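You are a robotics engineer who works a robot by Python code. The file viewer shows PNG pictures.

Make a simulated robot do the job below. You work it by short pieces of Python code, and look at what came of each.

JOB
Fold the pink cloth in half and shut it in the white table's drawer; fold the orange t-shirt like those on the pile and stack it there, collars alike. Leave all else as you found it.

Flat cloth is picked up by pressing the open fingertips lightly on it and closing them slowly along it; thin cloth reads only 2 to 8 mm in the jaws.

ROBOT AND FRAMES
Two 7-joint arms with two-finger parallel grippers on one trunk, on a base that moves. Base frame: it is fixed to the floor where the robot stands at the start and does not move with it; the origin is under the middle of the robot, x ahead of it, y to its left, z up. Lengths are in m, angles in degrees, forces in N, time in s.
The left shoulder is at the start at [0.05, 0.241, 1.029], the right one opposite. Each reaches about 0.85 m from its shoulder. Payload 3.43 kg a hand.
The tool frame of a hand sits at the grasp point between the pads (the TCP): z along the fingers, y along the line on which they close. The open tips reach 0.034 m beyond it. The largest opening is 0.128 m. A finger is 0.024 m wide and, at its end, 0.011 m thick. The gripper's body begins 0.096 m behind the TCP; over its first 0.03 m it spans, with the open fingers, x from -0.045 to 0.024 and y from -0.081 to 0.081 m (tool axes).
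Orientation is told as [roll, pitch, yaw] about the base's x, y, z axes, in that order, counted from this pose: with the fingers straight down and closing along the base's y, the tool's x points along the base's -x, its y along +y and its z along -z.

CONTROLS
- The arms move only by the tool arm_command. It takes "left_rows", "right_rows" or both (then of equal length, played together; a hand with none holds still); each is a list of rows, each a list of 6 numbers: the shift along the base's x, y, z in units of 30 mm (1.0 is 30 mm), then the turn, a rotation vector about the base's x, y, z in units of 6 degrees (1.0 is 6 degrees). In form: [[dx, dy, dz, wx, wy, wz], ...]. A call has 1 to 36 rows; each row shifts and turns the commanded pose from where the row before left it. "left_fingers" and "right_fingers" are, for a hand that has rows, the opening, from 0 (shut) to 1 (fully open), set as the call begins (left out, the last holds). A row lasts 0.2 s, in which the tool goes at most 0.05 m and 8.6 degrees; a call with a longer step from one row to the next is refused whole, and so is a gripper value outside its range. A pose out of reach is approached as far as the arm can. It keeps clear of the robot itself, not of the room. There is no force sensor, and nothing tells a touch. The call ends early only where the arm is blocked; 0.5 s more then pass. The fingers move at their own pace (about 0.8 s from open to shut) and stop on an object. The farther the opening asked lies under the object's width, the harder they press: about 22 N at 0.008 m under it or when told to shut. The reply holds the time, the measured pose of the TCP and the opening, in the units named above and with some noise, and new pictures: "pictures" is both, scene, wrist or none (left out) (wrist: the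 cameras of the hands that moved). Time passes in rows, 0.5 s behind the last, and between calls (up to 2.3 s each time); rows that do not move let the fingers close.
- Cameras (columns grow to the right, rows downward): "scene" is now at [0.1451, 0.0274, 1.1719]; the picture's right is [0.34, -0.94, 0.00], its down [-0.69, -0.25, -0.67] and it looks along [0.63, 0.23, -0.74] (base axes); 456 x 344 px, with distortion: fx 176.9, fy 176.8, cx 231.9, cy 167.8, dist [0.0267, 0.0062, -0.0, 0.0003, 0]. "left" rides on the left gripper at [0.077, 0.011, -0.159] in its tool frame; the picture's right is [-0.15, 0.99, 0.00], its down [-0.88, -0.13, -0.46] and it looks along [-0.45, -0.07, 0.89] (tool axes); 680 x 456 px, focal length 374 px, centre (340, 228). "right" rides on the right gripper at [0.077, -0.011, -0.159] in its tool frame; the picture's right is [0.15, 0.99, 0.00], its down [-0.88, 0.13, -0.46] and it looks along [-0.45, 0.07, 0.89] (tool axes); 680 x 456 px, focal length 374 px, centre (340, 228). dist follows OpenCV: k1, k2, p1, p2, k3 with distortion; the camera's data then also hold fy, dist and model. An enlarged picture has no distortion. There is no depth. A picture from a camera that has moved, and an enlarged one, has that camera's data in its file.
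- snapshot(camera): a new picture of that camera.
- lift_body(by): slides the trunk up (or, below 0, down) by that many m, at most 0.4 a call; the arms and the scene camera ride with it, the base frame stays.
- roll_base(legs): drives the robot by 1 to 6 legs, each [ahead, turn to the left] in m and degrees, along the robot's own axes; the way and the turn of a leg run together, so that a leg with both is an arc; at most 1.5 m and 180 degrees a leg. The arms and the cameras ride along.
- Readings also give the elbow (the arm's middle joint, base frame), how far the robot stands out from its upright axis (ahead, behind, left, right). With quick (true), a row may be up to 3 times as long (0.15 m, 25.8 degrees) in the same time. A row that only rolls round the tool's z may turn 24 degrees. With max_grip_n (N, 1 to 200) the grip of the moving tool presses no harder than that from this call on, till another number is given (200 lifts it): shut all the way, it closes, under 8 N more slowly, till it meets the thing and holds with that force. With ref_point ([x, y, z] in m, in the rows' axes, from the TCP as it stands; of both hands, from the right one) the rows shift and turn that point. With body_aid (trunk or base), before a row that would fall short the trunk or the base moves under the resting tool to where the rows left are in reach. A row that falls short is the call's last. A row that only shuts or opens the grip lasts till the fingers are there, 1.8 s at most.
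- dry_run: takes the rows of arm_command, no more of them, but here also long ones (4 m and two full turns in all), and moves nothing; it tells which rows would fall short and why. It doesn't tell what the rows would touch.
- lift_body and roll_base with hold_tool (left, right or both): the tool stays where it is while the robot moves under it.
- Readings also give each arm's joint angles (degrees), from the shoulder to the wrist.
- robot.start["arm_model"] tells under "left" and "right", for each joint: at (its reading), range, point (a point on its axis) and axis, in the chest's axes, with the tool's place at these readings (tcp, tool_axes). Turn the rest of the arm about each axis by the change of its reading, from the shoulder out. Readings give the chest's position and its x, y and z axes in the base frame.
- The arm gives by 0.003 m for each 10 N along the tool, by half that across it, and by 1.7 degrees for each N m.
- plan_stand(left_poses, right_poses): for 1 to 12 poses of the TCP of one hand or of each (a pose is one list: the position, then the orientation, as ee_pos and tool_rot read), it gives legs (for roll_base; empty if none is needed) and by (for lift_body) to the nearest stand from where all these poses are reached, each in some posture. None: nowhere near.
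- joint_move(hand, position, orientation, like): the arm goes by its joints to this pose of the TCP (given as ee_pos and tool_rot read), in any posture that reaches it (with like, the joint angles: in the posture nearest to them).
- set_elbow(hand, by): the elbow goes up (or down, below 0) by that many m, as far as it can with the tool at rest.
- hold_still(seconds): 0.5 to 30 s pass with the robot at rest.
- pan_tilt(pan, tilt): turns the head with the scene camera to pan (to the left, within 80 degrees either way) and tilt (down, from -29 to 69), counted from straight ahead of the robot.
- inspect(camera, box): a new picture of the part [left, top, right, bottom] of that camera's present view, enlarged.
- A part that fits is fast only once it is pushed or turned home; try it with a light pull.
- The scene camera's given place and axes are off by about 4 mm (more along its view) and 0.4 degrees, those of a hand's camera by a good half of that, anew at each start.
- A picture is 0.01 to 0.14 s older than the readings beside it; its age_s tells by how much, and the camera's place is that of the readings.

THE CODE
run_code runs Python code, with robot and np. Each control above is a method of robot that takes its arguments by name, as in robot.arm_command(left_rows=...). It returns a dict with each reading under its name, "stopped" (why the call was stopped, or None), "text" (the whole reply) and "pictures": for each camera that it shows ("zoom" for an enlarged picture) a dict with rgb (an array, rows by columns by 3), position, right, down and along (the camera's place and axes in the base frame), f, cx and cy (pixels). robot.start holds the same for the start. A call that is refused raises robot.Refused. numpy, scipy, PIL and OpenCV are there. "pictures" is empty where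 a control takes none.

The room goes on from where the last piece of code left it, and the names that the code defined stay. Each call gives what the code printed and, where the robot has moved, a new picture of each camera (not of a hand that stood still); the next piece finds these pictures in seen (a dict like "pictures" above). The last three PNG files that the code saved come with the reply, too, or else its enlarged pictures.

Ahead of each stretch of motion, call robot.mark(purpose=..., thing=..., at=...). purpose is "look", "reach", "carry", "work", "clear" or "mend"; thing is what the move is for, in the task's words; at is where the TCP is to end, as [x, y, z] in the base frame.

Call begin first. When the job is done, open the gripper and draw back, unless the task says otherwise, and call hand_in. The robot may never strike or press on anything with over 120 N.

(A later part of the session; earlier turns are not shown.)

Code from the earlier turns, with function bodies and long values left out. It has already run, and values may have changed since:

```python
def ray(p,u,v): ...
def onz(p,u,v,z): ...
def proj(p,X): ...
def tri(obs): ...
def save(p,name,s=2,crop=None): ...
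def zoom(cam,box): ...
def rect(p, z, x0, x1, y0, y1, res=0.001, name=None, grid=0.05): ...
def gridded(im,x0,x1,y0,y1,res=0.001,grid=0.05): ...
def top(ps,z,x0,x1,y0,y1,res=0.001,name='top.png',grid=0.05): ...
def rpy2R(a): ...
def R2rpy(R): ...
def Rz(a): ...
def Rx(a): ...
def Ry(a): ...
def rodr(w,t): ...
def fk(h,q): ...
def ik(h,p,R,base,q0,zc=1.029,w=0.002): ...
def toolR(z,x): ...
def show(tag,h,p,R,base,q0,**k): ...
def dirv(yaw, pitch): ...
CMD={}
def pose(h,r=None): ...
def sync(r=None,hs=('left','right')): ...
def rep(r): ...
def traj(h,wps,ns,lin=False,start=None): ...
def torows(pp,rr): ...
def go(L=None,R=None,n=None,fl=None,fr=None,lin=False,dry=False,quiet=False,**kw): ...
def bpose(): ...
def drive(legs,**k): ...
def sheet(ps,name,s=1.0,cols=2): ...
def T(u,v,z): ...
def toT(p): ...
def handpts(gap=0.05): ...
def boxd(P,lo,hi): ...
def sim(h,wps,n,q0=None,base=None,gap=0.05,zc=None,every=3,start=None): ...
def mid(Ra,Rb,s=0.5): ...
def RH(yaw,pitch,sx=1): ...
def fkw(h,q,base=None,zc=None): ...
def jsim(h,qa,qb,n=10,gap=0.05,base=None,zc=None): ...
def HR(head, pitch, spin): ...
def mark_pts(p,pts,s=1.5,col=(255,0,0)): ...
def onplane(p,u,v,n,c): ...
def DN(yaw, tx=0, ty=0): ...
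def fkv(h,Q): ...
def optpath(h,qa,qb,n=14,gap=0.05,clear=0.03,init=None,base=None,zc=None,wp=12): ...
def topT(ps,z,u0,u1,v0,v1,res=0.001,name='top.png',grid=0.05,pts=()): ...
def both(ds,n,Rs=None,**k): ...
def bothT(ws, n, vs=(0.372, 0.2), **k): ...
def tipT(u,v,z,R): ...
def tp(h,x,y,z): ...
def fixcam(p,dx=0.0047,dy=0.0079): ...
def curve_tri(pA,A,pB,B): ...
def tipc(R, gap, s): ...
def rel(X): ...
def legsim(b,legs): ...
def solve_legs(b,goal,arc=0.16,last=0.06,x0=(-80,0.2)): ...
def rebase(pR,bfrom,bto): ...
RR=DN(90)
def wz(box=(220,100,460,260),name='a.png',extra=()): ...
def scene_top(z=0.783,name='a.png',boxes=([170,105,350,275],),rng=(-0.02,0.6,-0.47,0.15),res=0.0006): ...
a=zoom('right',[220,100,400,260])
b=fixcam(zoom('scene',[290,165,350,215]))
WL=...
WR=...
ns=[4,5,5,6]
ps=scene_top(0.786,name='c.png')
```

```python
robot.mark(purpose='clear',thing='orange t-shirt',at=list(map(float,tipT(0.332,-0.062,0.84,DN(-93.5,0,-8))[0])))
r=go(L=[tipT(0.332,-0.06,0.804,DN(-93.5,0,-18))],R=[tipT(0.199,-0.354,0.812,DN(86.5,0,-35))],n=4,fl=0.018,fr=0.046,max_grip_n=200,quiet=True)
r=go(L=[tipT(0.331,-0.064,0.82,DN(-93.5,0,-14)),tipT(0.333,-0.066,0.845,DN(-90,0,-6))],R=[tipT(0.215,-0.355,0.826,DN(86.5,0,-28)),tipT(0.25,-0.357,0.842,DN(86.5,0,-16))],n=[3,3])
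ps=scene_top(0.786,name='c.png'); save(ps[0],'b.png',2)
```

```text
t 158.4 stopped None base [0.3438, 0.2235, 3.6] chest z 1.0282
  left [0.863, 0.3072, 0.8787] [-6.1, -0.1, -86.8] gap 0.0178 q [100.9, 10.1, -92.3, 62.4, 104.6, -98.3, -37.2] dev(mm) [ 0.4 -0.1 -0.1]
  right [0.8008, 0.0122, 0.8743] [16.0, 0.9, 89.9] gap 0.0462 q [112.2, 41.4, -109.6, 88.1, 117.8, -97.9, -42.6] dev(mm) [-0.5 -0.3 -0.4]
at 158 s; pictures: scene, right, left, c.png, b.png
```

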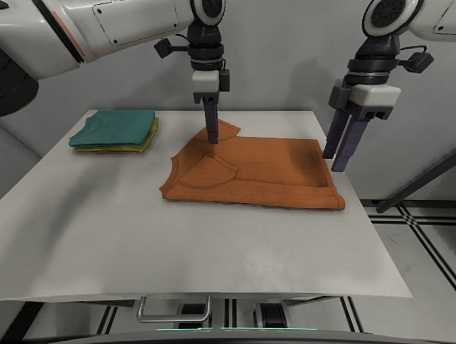

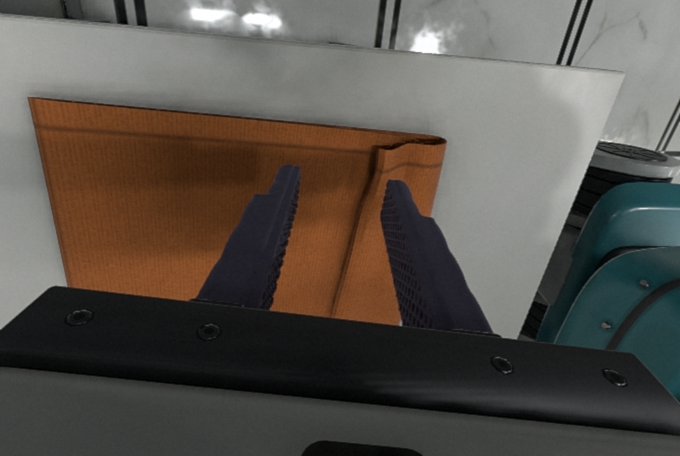

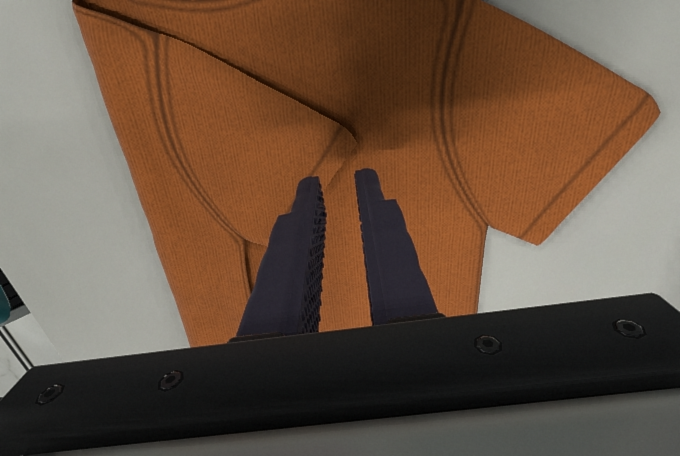

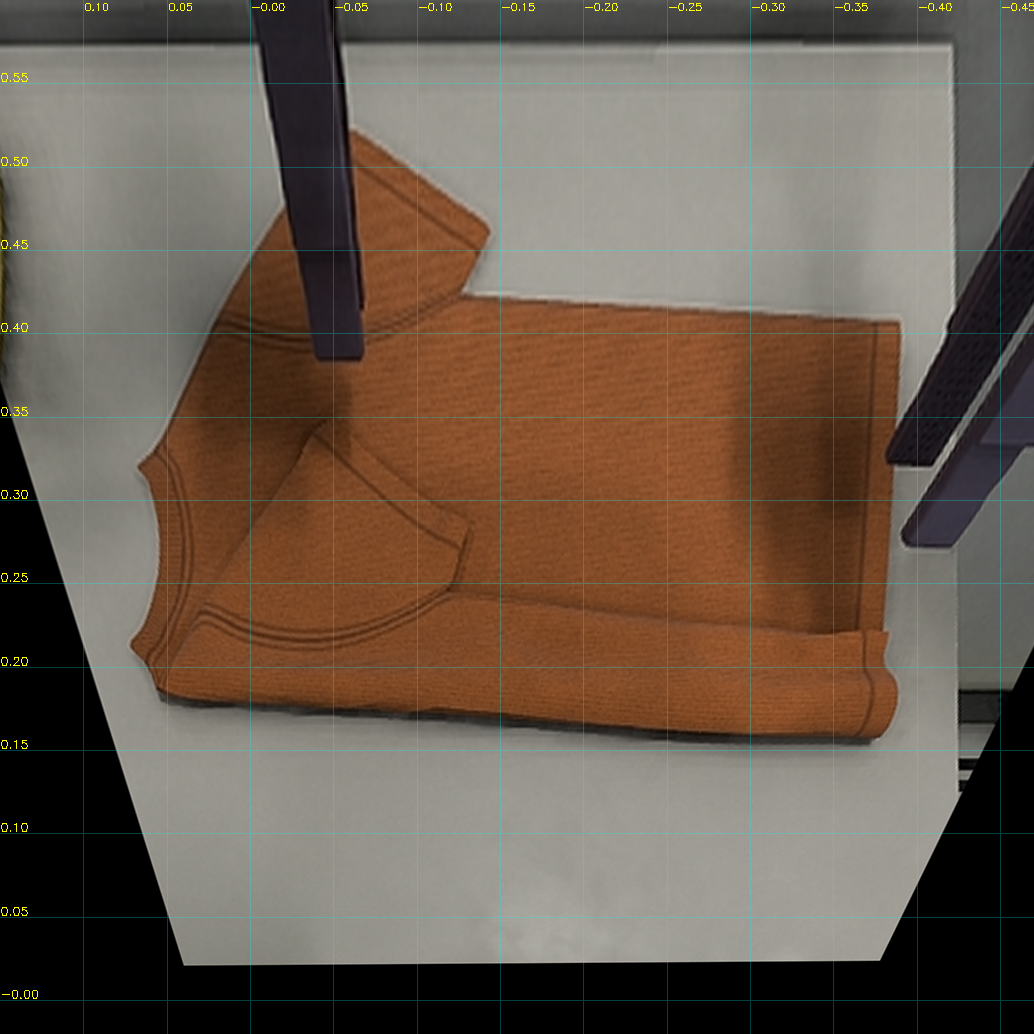

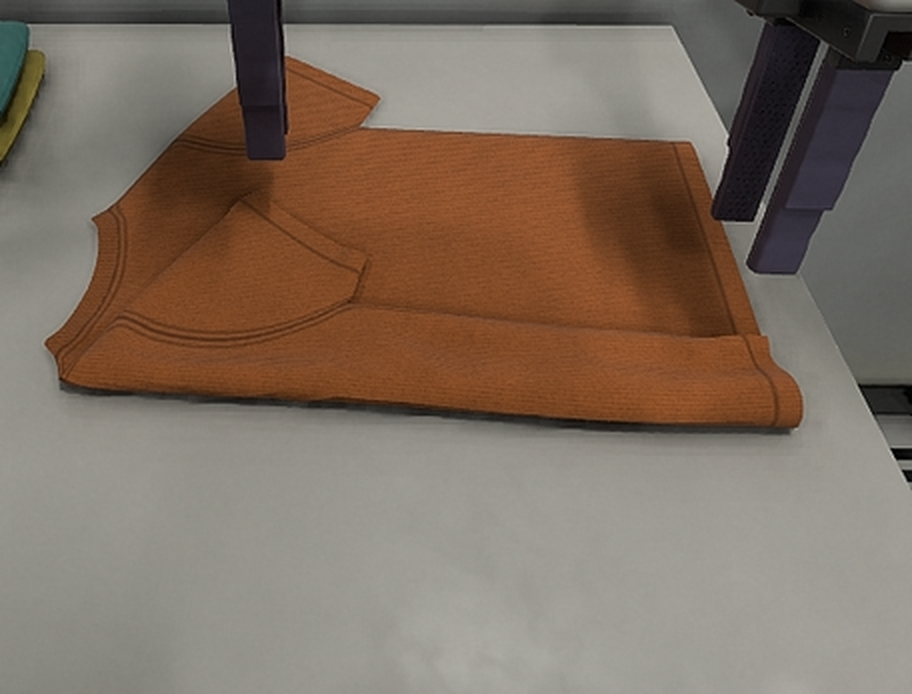

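```python
def LN(head,lean,cam=1):
    # fingers lean by `lean` toward table-frame heading `head`; closing across it; cam=1: camera on the rear/under side
    return Rz(head)@DN(0 if cam==1 else 180,0,lean)
Rc=LN(-36,20); Rhm=DN(86.5)
WL=[tipT(0.42,-0.08,0.84,mid(CMD['left'][1],Rc,0.6)),tipT(0.496,-0.086,0.812,Rc)]
WR=[tipT(0.33,-0.361,0.835,DN(86.5,0,-5)),tipT(0.3845,-0.364,0.812,Rhm)]
ns=[6,7]
WL2=[tipT(0.502,-0.089,0.7845,Rc),tipT(0.47,-0.087,0.86,LN(-25,28)),tipT(0.37,-0.08,0.925,LN(0,40)),tipT(0.27,-0.075,0.88,LN(20,50)),tipT(0.215,-0.072,0.808,LN(30,58))]
WR2=[tipT(0.3845,-0.364,0.7805,Rhm),tipT(0.375,-0.363,0.805,DN(87,0,8)),tipT(0.35,-0.362,0.825,DN(87,0,20)),tipT(0.325,-0.36,0.82,DN(87,0,30)),tipT(0.31,-0.36,0.808,DN(87,0,38))]
go(L=WL+WL2,R=WR+WR2,n=ns+[3,4,5,5,5],dry=True)
sim('left',WL+WL2,ns+[3,4,5,5,5],gap=0.01);sim('right',WR+WR2,ns+[3,4,5,5,5],gap=0.01,every=5)
```

```text
left rows 35 max step 0.028 m 5.9 deg
right rows 35 max step 0.014 m 2.4 deg
every row is in reach
3 [0.905 0.305 0.877] [100.  10. -92.  58. 103. -91. -26.] err 0.000 0.0 elb [0.68 0.52 1.08] {'top': 0.062, 'drawer': 0.092, 'handle': 0.388, 'pile': 0.202}
6 [0.943 0.303 0.873] [ 99.  11. -92.  56. 100. -84. -13.] err 0.000 0.0 elb [0.68 0.53 1.08] {'top': 0.058, 'drawer': 0.088, 'handle': 0.419, 'pile': 0.188}
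9 [0.98  0.303 0.865] [ 98.   8. -93.  48.  99. -79.  -9.] err 0.000 0.0 elb [0.68 0.51 1.07] {'top': 0.049, 'drawer': 0.079, 'handle': 0.432, 'pile': 0.177}
12 [1.008 0.303 0.85 ] [ 96.   6. -94.  43.  97. -74.  -2.] err 0.000 0.0 elb [0.69 0.5  1.06] {'top': 0.034, 'drawer': 0.067, 'handle': 0.428, 'pile': 0.164}
15 [1.018 0.3   0.822] [ 93.   4. -94.  41.  95. -70.   0.] err 0.000 0.0 elb [0.69 0.49 1.04] {'top': 0.006, 'drawer': 0.049, 'handle': 0.415, 'pile': 0.148}
18 [1.007 0.3   0.846] [ 96.  11. -96.  56.  92. -66.  15.] err 0.000 0.0 elb [0.68 0.52 1.06] {'top': 0.03, 'drawer': 0.065, 'handle': 0.404, 'pile': 0.161}
21 [0.966 0.299 0.906] [104.  19. -97.  78.  84. -67.  42.] err 0.000 0.0 elb [0.66 0.57 1.1 ] {'top': 0.09, 'drawer': 0.12, 'handle': 0.389, 'pile': 0.198}
24 [0.897 0.295 0.947] [113.  21. -98. 100.  75. -77.  76.] err 0.000 0.0 elb [0.65 0.58 1.14] {'top': 0.133, 'drawer': 0.163, 'handle': 0.357, 'pile': 0.231}
27 [0.831 0.29  0.939] [116.  16. -99. 113.  70. -89. 105.] err 0.000 0.0 elb [0.65 0.55 1.16] {'top': 0.127, 'drawer': 0.157, 'handle': 0.297, 'pile': 0.228}
30 [0.773 0.284 0.902] [ 114.    5. -103.  119.   69. -103.  131.] err 0.000 0.0 elb [0.66 0.49 1.15] {'top': 0.091, 'drawer': 0.121, 'handle': 0.226, 'pile': 0.224}
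33 [0.735 0.281 0.86 ] [ 110.   -6. -108.  120.   69. -111.  148.] err 0.000 0.0 elb [0.67 0.44 1.13] {'top': 0.05, 'drawer': 0.08, 'handle': 0.169, 'pile': 0.229}
35 [0.717 0.279 0.826] [ 106.  -13. -113.  117.   71. -113.  157.] err 0.000 0.0 elb [0.67 0.4  1.1 ] {'top': 0.018, 'drawer': 0.048, 'handle': 0.133, 'pile': 0.236}
5 [0.865 0.013 0.87 ] [ 111.   38. -109.   81.  112.  -92.  -47.] err 0.000 0.0 elb [ 0.66 -0.18  1.11] {'top': 0.055, 'drawer': 0.098, 'handle': 0.431, 'pile': 0.485}
10 [0.913 0.012 0.859] [ 109.   34. -110.   72.  109.  -88.  -52.] err 0.000 0.0 elb [ 0.67 -0.16  1.11] {'top': 0.045, 'drawer': 0.091, 'handle': 0.46, 'pile': 0.482}
15 [0.927 0.012 0.821] [ 105.   34. -111.   71.  106.  -83.  -52.] err 0.000 0.0 elb [ 0.68 -0.15  1.09] {'top': 0.007, 'drawer': 0.063, 'handle': 0.446, 'pile': 0.473}
20 [0.912 0.013 0.839] [ 109.   41. -111.   86.  100.  -77.  -44.] err 0.000 0.0 elb [ 0.66 -0.19  1.1 ] {'top': 0.023, 'drawer': 0.073, 'handle': 0.43, 'pile': 0.476}
25 [0.88  0.012 0.857] [ 115.   51. -112.  107.   87.  -72.  -30.] err 0.000 0.0 elb [ 0.62 -0.23  1.11] {'top': 0.039, 'drawer': 0.085, 'handle': 0.399, 'pile': 0.481}
30 [0.85  0.012 0.849] [ 115.   58. -114.  123.   71.  -69.  -17.] err 0.000 0.0 elb [ 0.59 -0.26  1.1 ] {'top': 0.032, 'drawer': 0.078, 'handle': 0.361, 'pile': 0.481}
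35 [0.831 0.011 0.835] [ 112.   62. -117.  133.   55.  -68.   -6.] err 0.000 0.0 elb [ 0.58 -0.27  1.08] {'top': 0.018, 'drawer': 0.068, 'handle': 0.332, 'pile': 0.483}
at 158 s; pictures: scene
```

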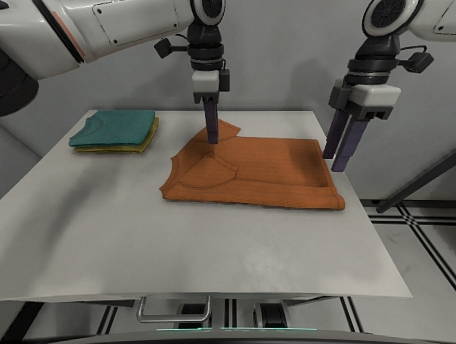

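```python
robot.mark(purpose='reach',thing='orange t-shirt',at=list(map(float,WL2[0][0])))
r=go(L=WL,R=WR,n=ns,fl=0.034,fr=0.034)
i=topT([seen['left']],0.784,0.33,0.6,-0.2,0.05,0.0004,'a.png',grid=0.02)
i=topT([seen['right']],0.784,0.25,0.5,-0.45,-0.2,0.0004,'b.png',grid=0.02)
```

```text
t 161.6 stopped None base [0.3438, 0.2236, 3.6] chest z 1.029
  left [1.0125, 0.3025, 0.8434] [0.1, -19.9, -33.2] gap 0.0338 q [95.4, 5.4, -94.6, 42.8, 96.4, -71.3, 0.7] dev(mm) [-0.7  0.2 -0.5]
  right [0.9265, 0.0131, 0.8457] [-0.1, -0.1, 89.8] gap 0.0342 q [106.4, 33.5, -109.0, 69.8, 106.2, -85.6, -52.8] dev(mm) [-0.1  0.8 -0.3]
at 162 s; pictures: scene, right, left, a.png, b.png
```

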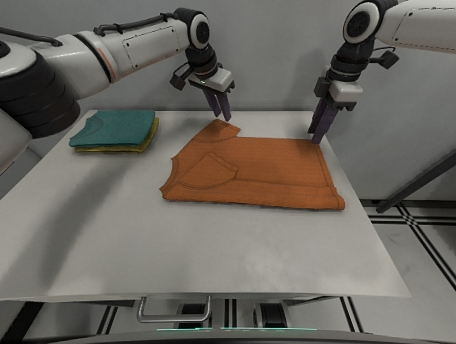

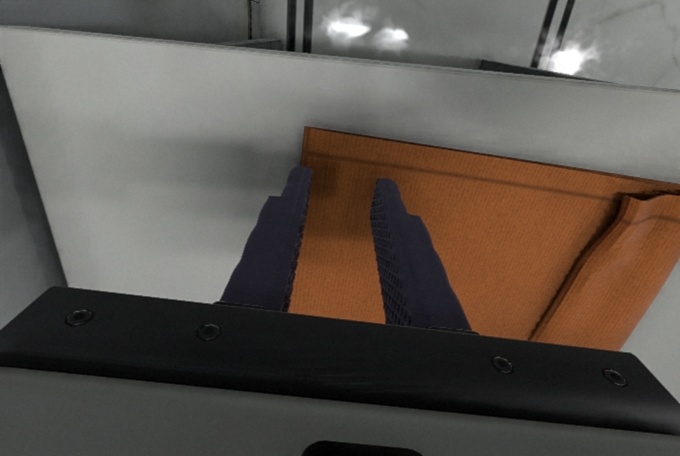

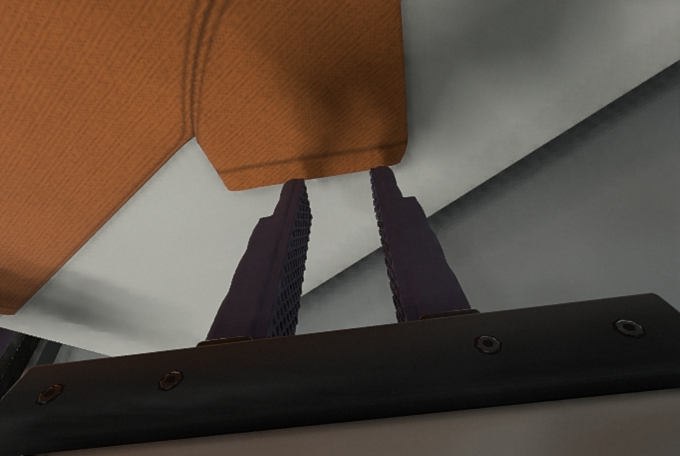

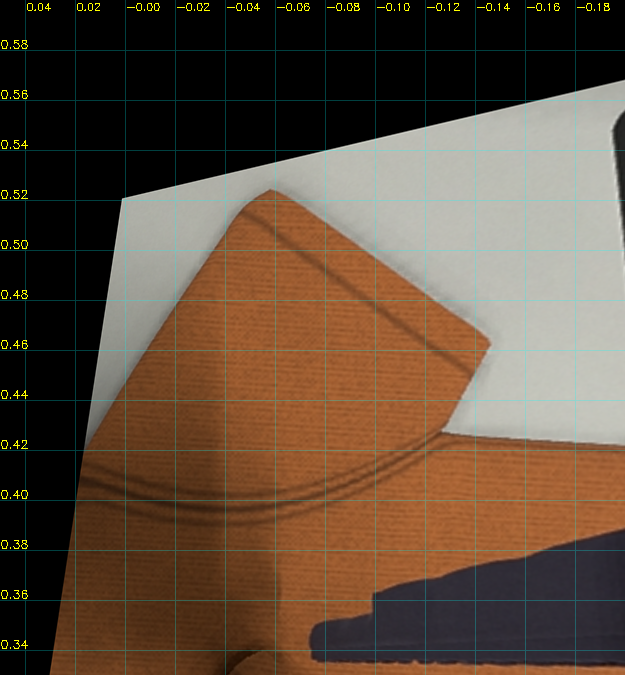

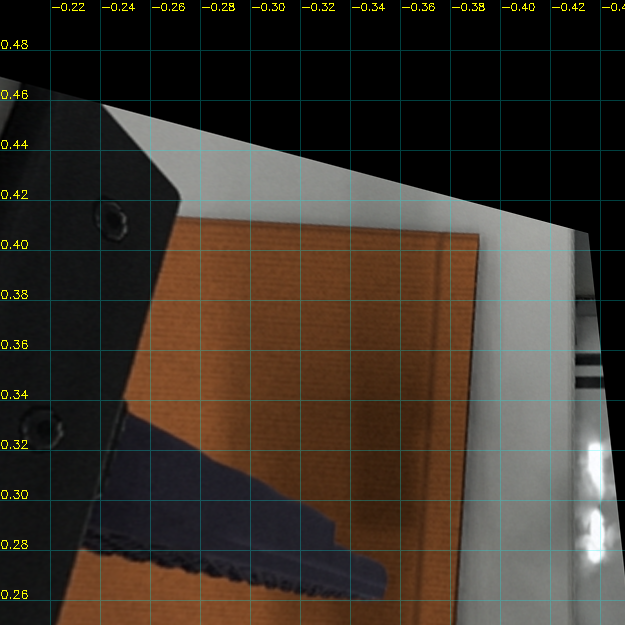

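```python
r=go(L=[tipT(0.4985,-0.089,0.793,Rc),tipT(0.4985,-0.089,0.7835,Rc)],R=[tipT(0.3825,-0.365,0.79,Rhm),tipT(0.3825,-0.365,0.7803,Rhm)],n=[3,3])
wz();
```

```text
t 163.0 stopped None base [0.3438, 0.2236, 3.6] chest z 1.0291
  left [1.0157, 0.2997, 0.8182] [0.1, -20.1, -33.2] gap 0.0338 q [92.7, 4.4, -94.7, 41.2, 95.0, -69.0, 0.0] dev(mm) [-0.1  0.3  2.8]
  right [0.9238, 0.0118, 0.8168] [-0.2, -0.1, 89.7] gap 0.0342 q [103.5, 34.3, -109.2, 71.4, 104.3, -82.6, -52.0] dev(mm) [-0.9  0.6  2.5]
a.png cell 680 456
at 163 s; pictures: scene, right, left, a.png
```

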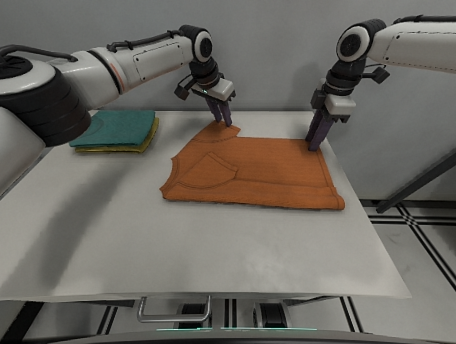

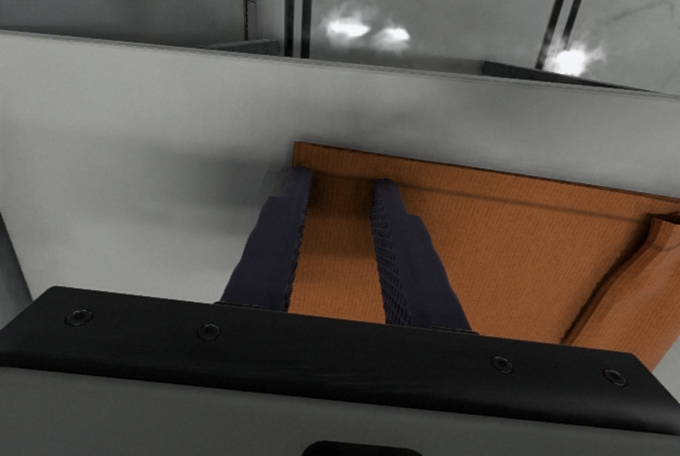

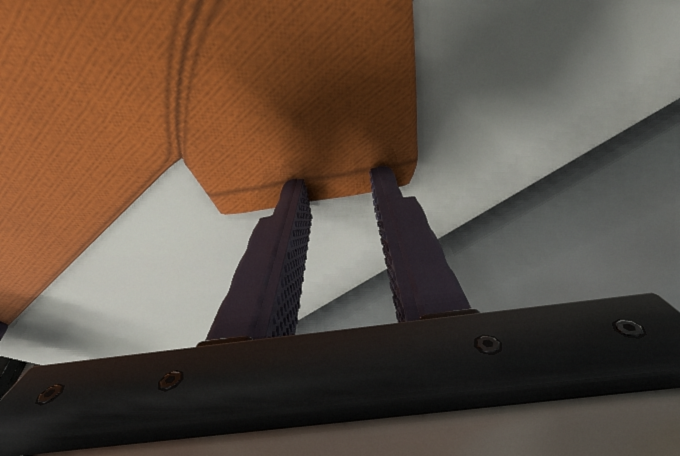

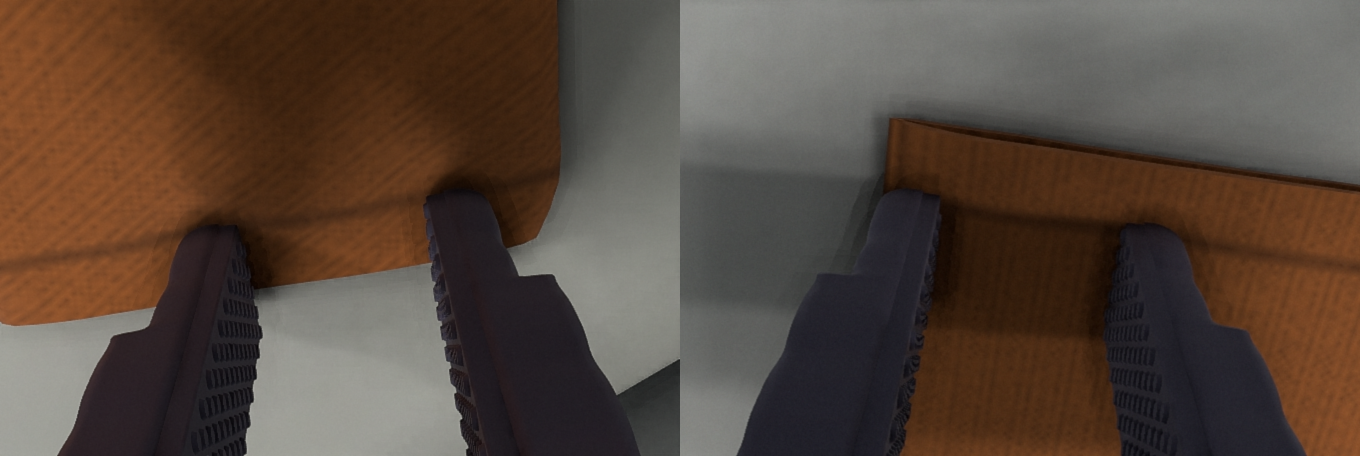

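```python
robot.mark(purpose='work',thing='orange t-shirt',at=list(map(float,CMD['left'][0])))
r=go(L=[(None,None)],R=[(None,None)],n=1,fl=0,fr=0,max_grip_n=7.5)
wz(); ps=scene_top(0.784,name='c.png')
```

```text
t 166.5 stopped None base [0.3438, 0.2235, 3.6] chest z 1.0292
  left [1.0152, 0.2994, 0.8183] [0.0, -20.2, -32.9] gap 0.0037 q [92.7, 4.6, -94.5, 41.7, 94.7, -69.0, 0.6] dev(mm) [-0.6 -0.   2.9]
  right [0.9246, 0.012, 0.8168] [-0.1, -0.2, 89.6] gap 0.0056 q [103.7, 34.1, -109.8, 71.0, 104.8, -82.4, -52.2] dev(mm) [-0.1  0.8  2.5]
a.png cell 680 456
at 167 s; pictures: scene, right, left, a.png, c.png
```

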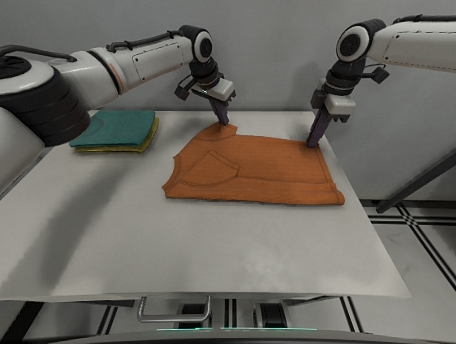

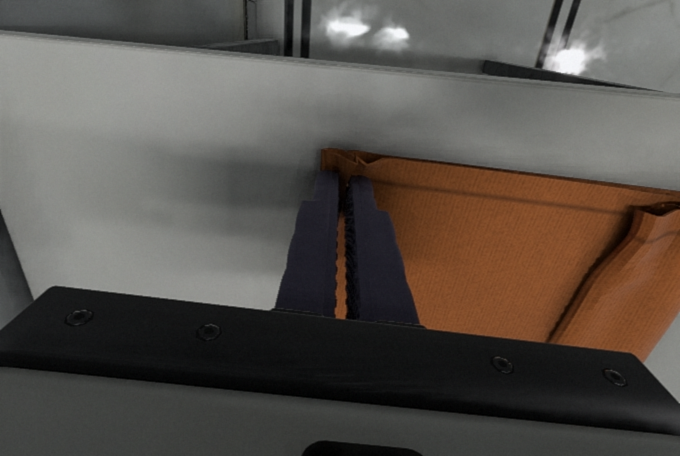

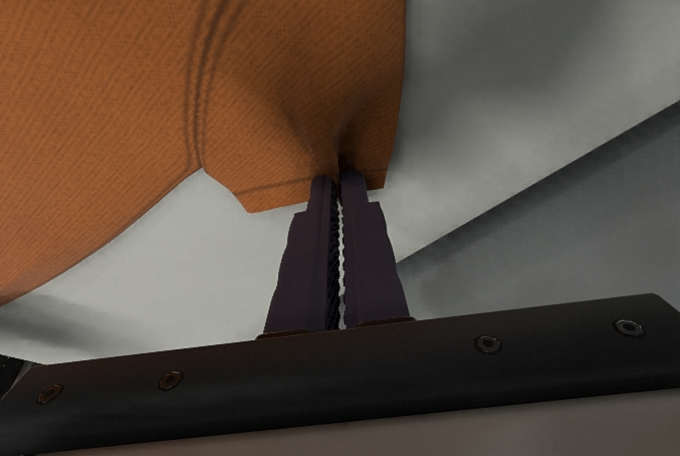

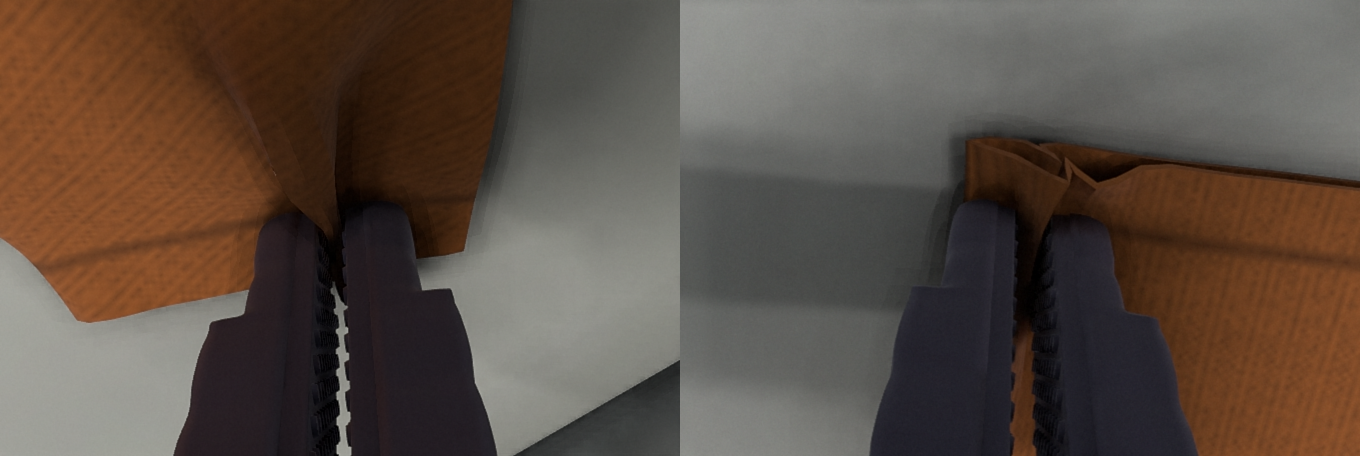

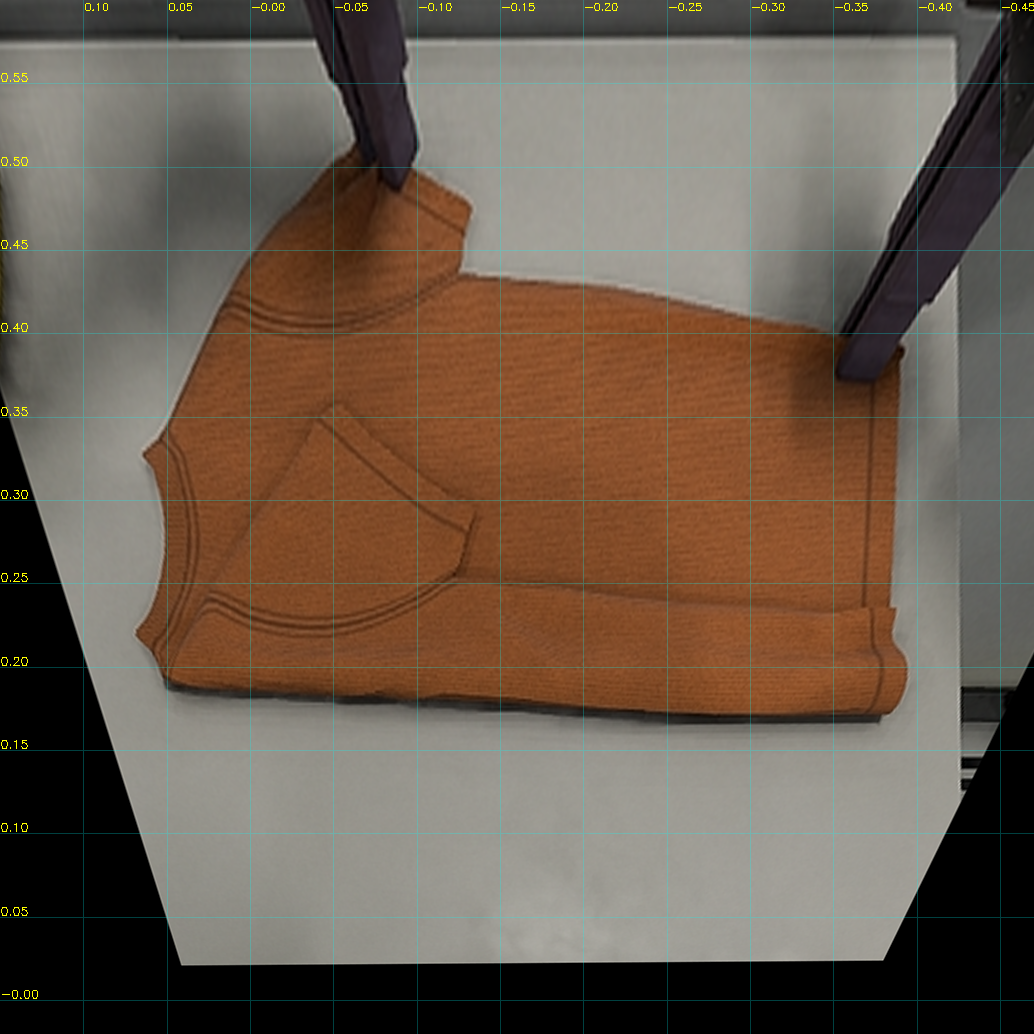

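```python
WL=[tipT(0.488,-0.087,0.832,LN(-30,24)),tipT(0.435,-0.083,0.882,LN(-16,32)),tipT(0.365,-0.079,0.897,LN(0,41)),tipT(0.295,-0.075,0.868,LN(13,50)),tipT(0.252,-0.071,0.815,LN(24,57))]
WR=[tipT(0.379,-0.365,0.80,DN(87,0,4)),tipT(0.364,-0.364,0.815,DN(87,0,12)),tipT(0.345,-0.363,0.822,DN(87,0,22)),tipT(0.328,-0.362,0.817,DN(87,0,32)),tipT(0.317,-0.362,0.808,DN(87,0,40))]
ns=[5,5,5,5,6]
go(L=WL,R=WR,n=ns,dry=True)
robot.mark(purpose='work',thing='orange t-shirt',at=list(map(float,WL[-1][0])))
r=go(L=WL,R=WR,n=ns,fl=0,fr=0,max_grip_n=15)
ps=scene_top(0.788,name='c.png'); save(ps[0],'b.png',2)
```

```text
left rows 26 max step 0.018 m 3.7 deg
right rows 26 max step 0.005 m 2.0 deg
every row is in reach
t 172.2 stopped None base [0.3438, 0.2235, 3.6] chest z 1.0286
  left [0.7534, 0.2849, 0.8328] [0.1, -56.8, 26.9] gap 0.0033 q [112.2, -8.0, -116.6, 118.7, 66.0, -102.6, 149.6] dev(mm) [ 0.3  0.2 -0.7]
  right [0.8365, 0.0102, 0.8338] [-40.1, -2.2, 90.9] gap 0.0048 q [112.5, 62.4, -118.4, 133.1, 51.2, -66.0, -5.1] dev(mm) [-0.8  0.7 -0.2]
at 172 s; pictures: scene, right, left, c.png, b.png
```

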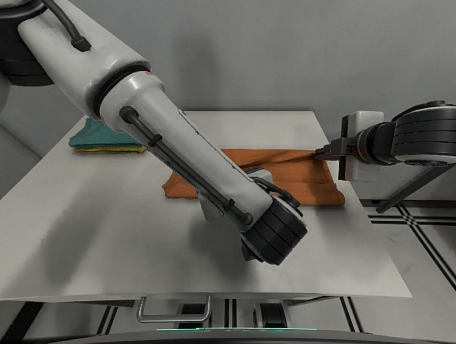

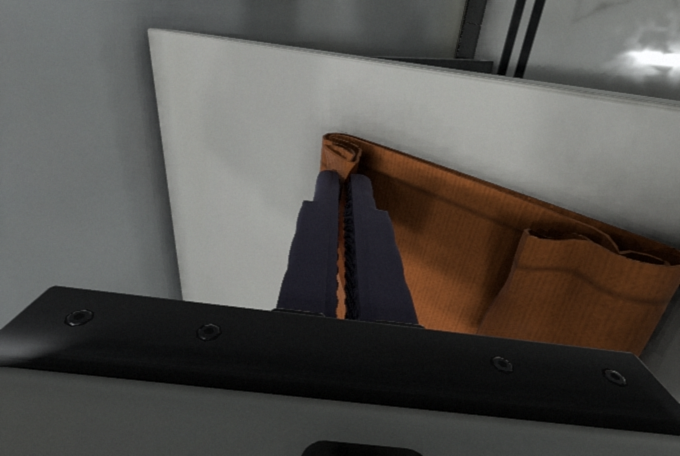

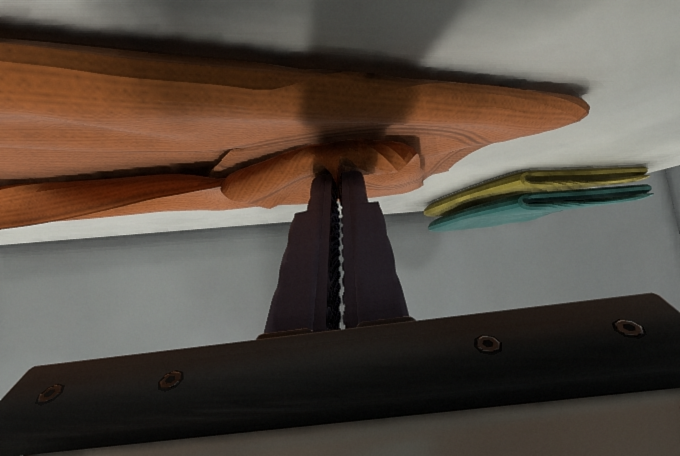

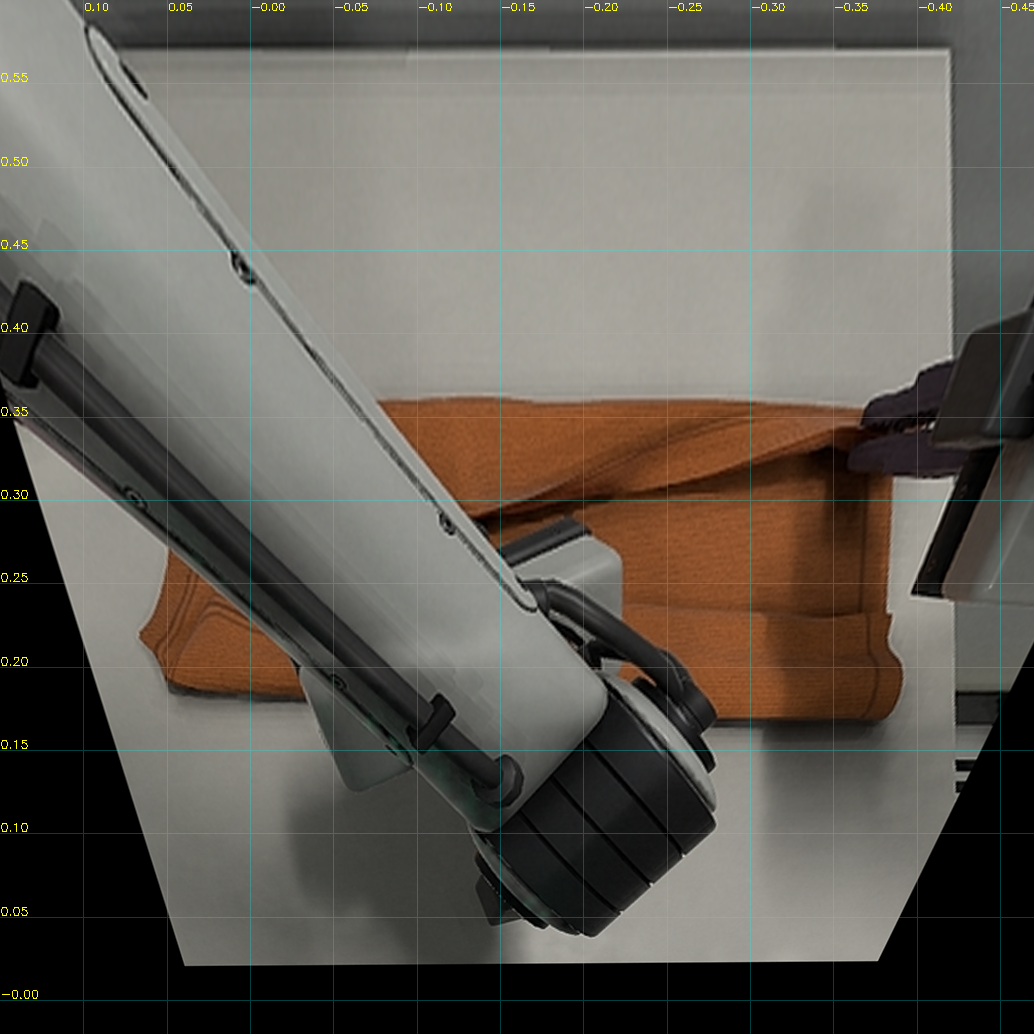

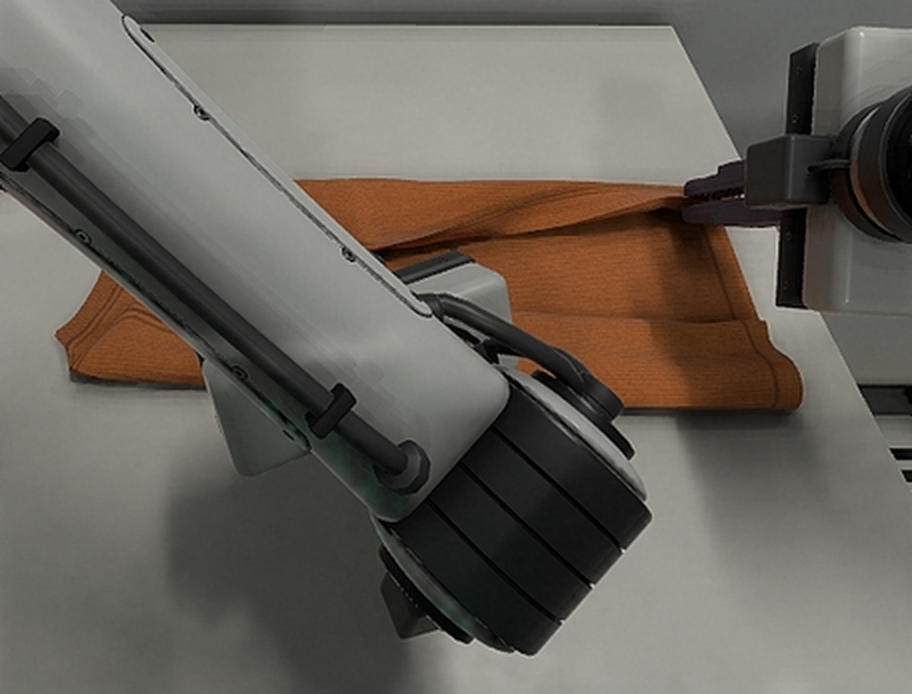

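```python
robot.mark(purpose='clear',thing='orange t-shirt',at=list(map(float,tipT(0.21,-0.07,0.86,LN(0,35))[0])))
r=go(L=[tipT(0.248,-0.071,0.815,LN(24,57))],R=[tipT(0.312,-0.362,0.815,DN(87,0,40))],n=4,fl=0.055,fr=0.048,max_grip_n=200,quiet=True)
a0=zoom('left',[200,90,480,270])
WL=[tipT(0.225,-0.078,0.835,LN(18,52)),tipT(0.225,-0.09,0.875,LN(-5,30))]
WR=[tipT(0.29,-0.363,0.826,DN(87,0,34)),tipT(0.285,-0.365,0.86,DN(87,0,15))]
go(L=WL,R=WR,n=[4,5],dry=True)
r=go(L=WL,R=WR,n=[4,5])
ps=scene_top(0.788,name='c.png'); save(a0,'b.png',1.2)
```

```text
left rows 9 max step 0.012 m 6.3 deg
right rows 9 max step 0.010 m 3.8 deg
every row is in reach
t 176.6 stopped None base [0.3438, 0.2235, 3.6] chest z 1.0293
  left [0.7359, 0.2775, 0.9047] [-0.2, -30.1, -2.0] gap 0.0551 q [117.9, 21.1, -97.7, 125.6, 82.7, -81.5, 100.3] dev(mm) [ 0.4 -0.4  0.3]
  right [0.8178, 0.0057, 0.8921] [-15.0, -0.7, 90.3] gap 0.0476 q [122.2, 55.1, -111.5, 114.8, 95.8, -79.5, -29.4] dev(mm) [-0.7  0.2 -0.7]
at 177 s; pictures: scene, right, left, c.png, b.png
```

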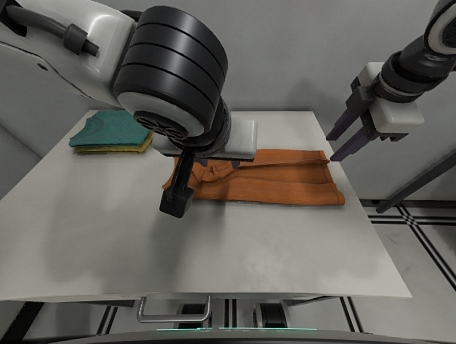

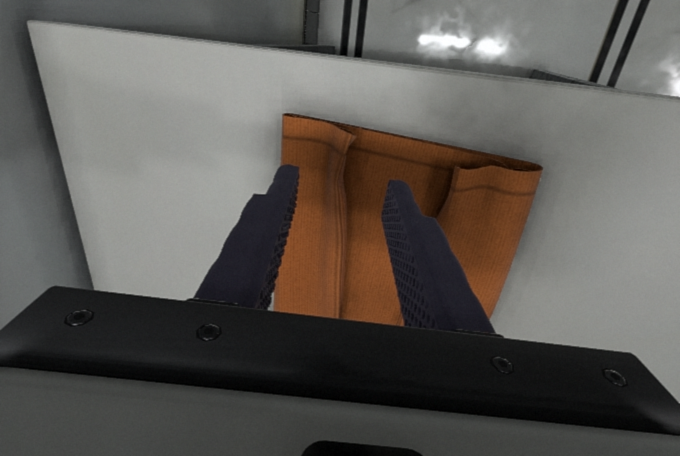

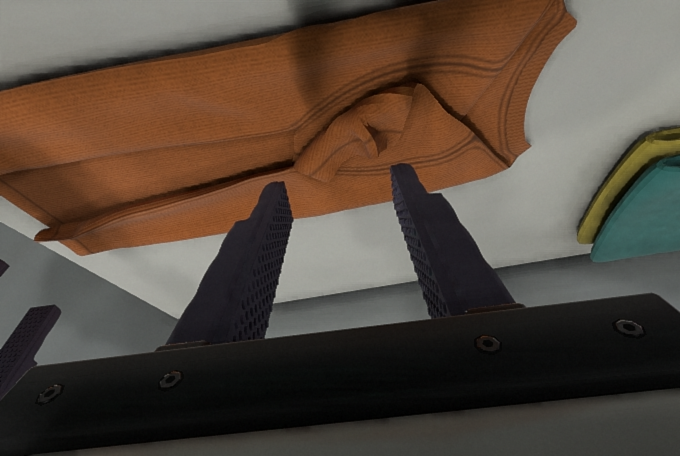

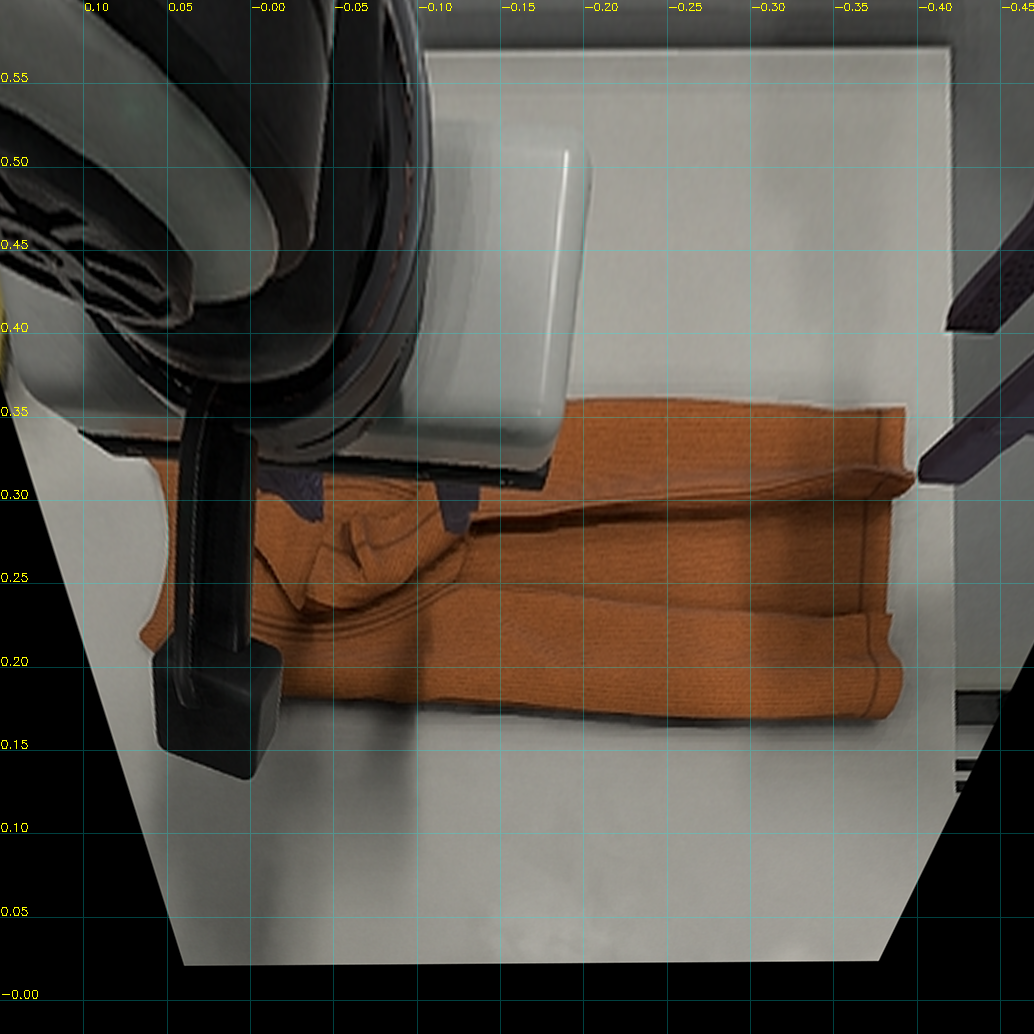

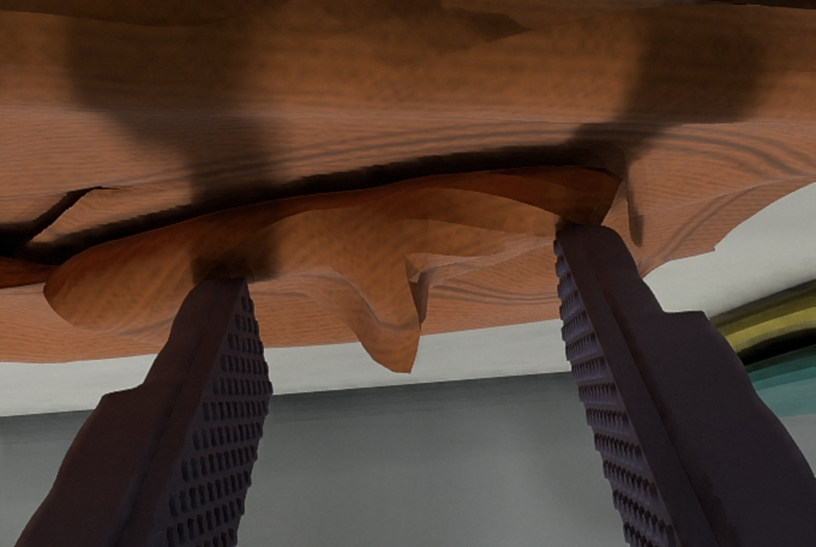

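```python
a=zoom('left',[260,50,500,210]); save(a,'a.png',1.5)
b=fixcam(zoom('scene',[180,150,250,200])); save(b,'b.png',2)
c=zoom('right',[260,90,560,250]); save(c,'c.png',1.5)
```

```text
at 177 s; pictures: a.png, b.png, c.png
```

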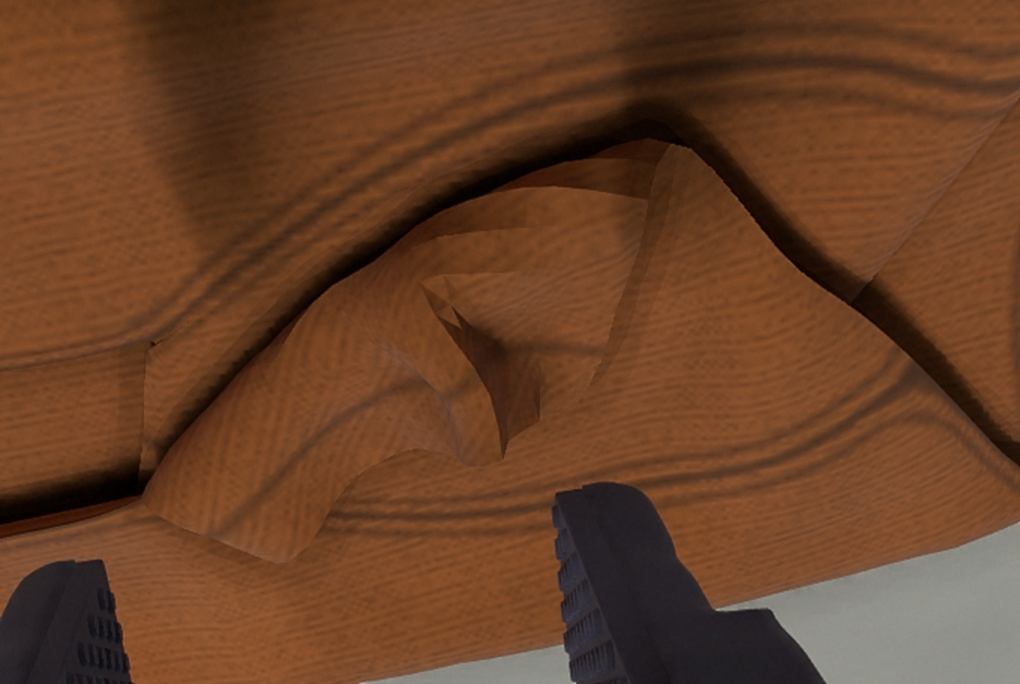

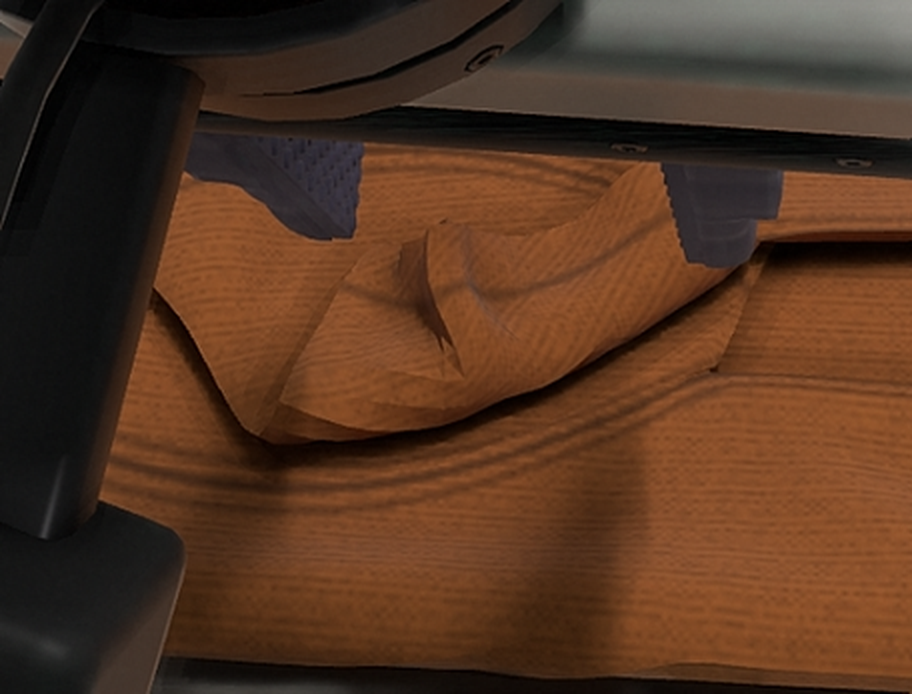

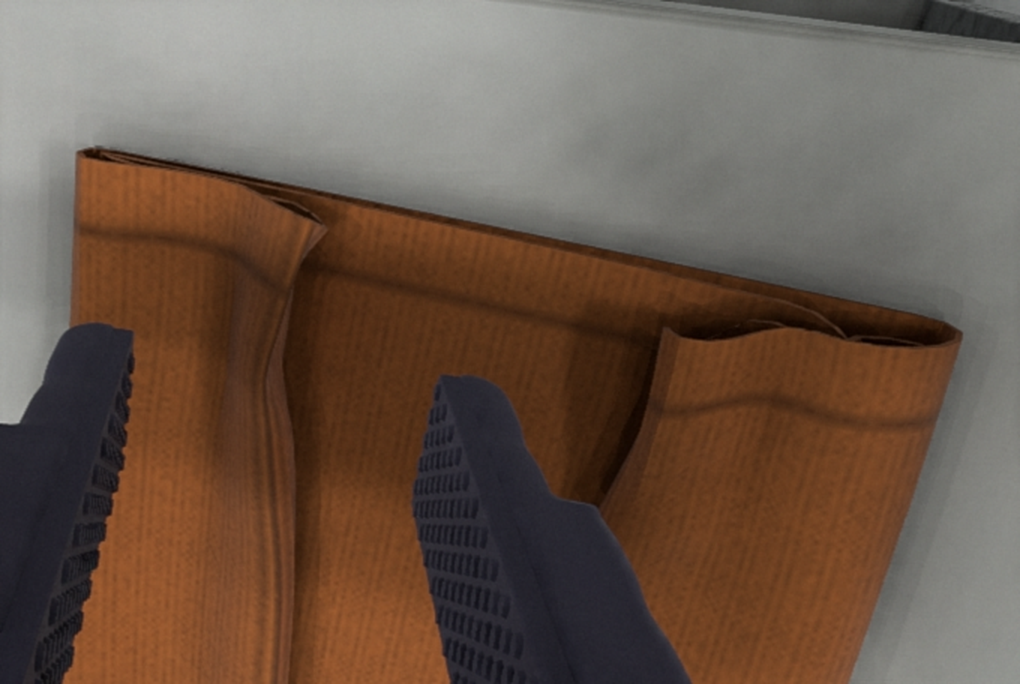

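```python
for nm,(p1,p2) in dict(ridgetip=((503,455),(437,226)),corner=((598,375),(362,256)),bendL=((660,140),(260,437)),ridgebase=((425,285),(458,368)),armpit=((152,343),(715,370)),under=((145,497),(770,247)),hemline=((600,352),(340,285))).items():
    X,e=tri([(a,p1[0]/1.5,p1[1]/1.5),(b,p2[0]/2,p2[1]/2)]);print(nm,toT(X),e)
i=topT([seen['left']],0.797,0.14,0.4,-0.2,0.1,0.0004,'a.png',grid=0.02)
```

```text
ridgetip [ 0.2658 -0.0668  0.8164] [0.0002, 0.0002]
corner [ 0.2835 -0.0468  0.7854] [0.0006, 0.0006]
bendL [ 0.2181 -0.036   0.8079] [0.0011, 0.0011]
ridgebase [ 0.2326 -0.0733  0.8107] [0.0013, 0.0013]
armpit [ 0.2501 -0.1234  0.7888] [0.0005, 0.0005]
under [ 0.2791 -0.1347  0.7955] [0.0004, 0.0004]
hemline [ 0.2567 -0.0476  0.8075] [0.001, 0.001]
at 177 s; pictures: a.png
```

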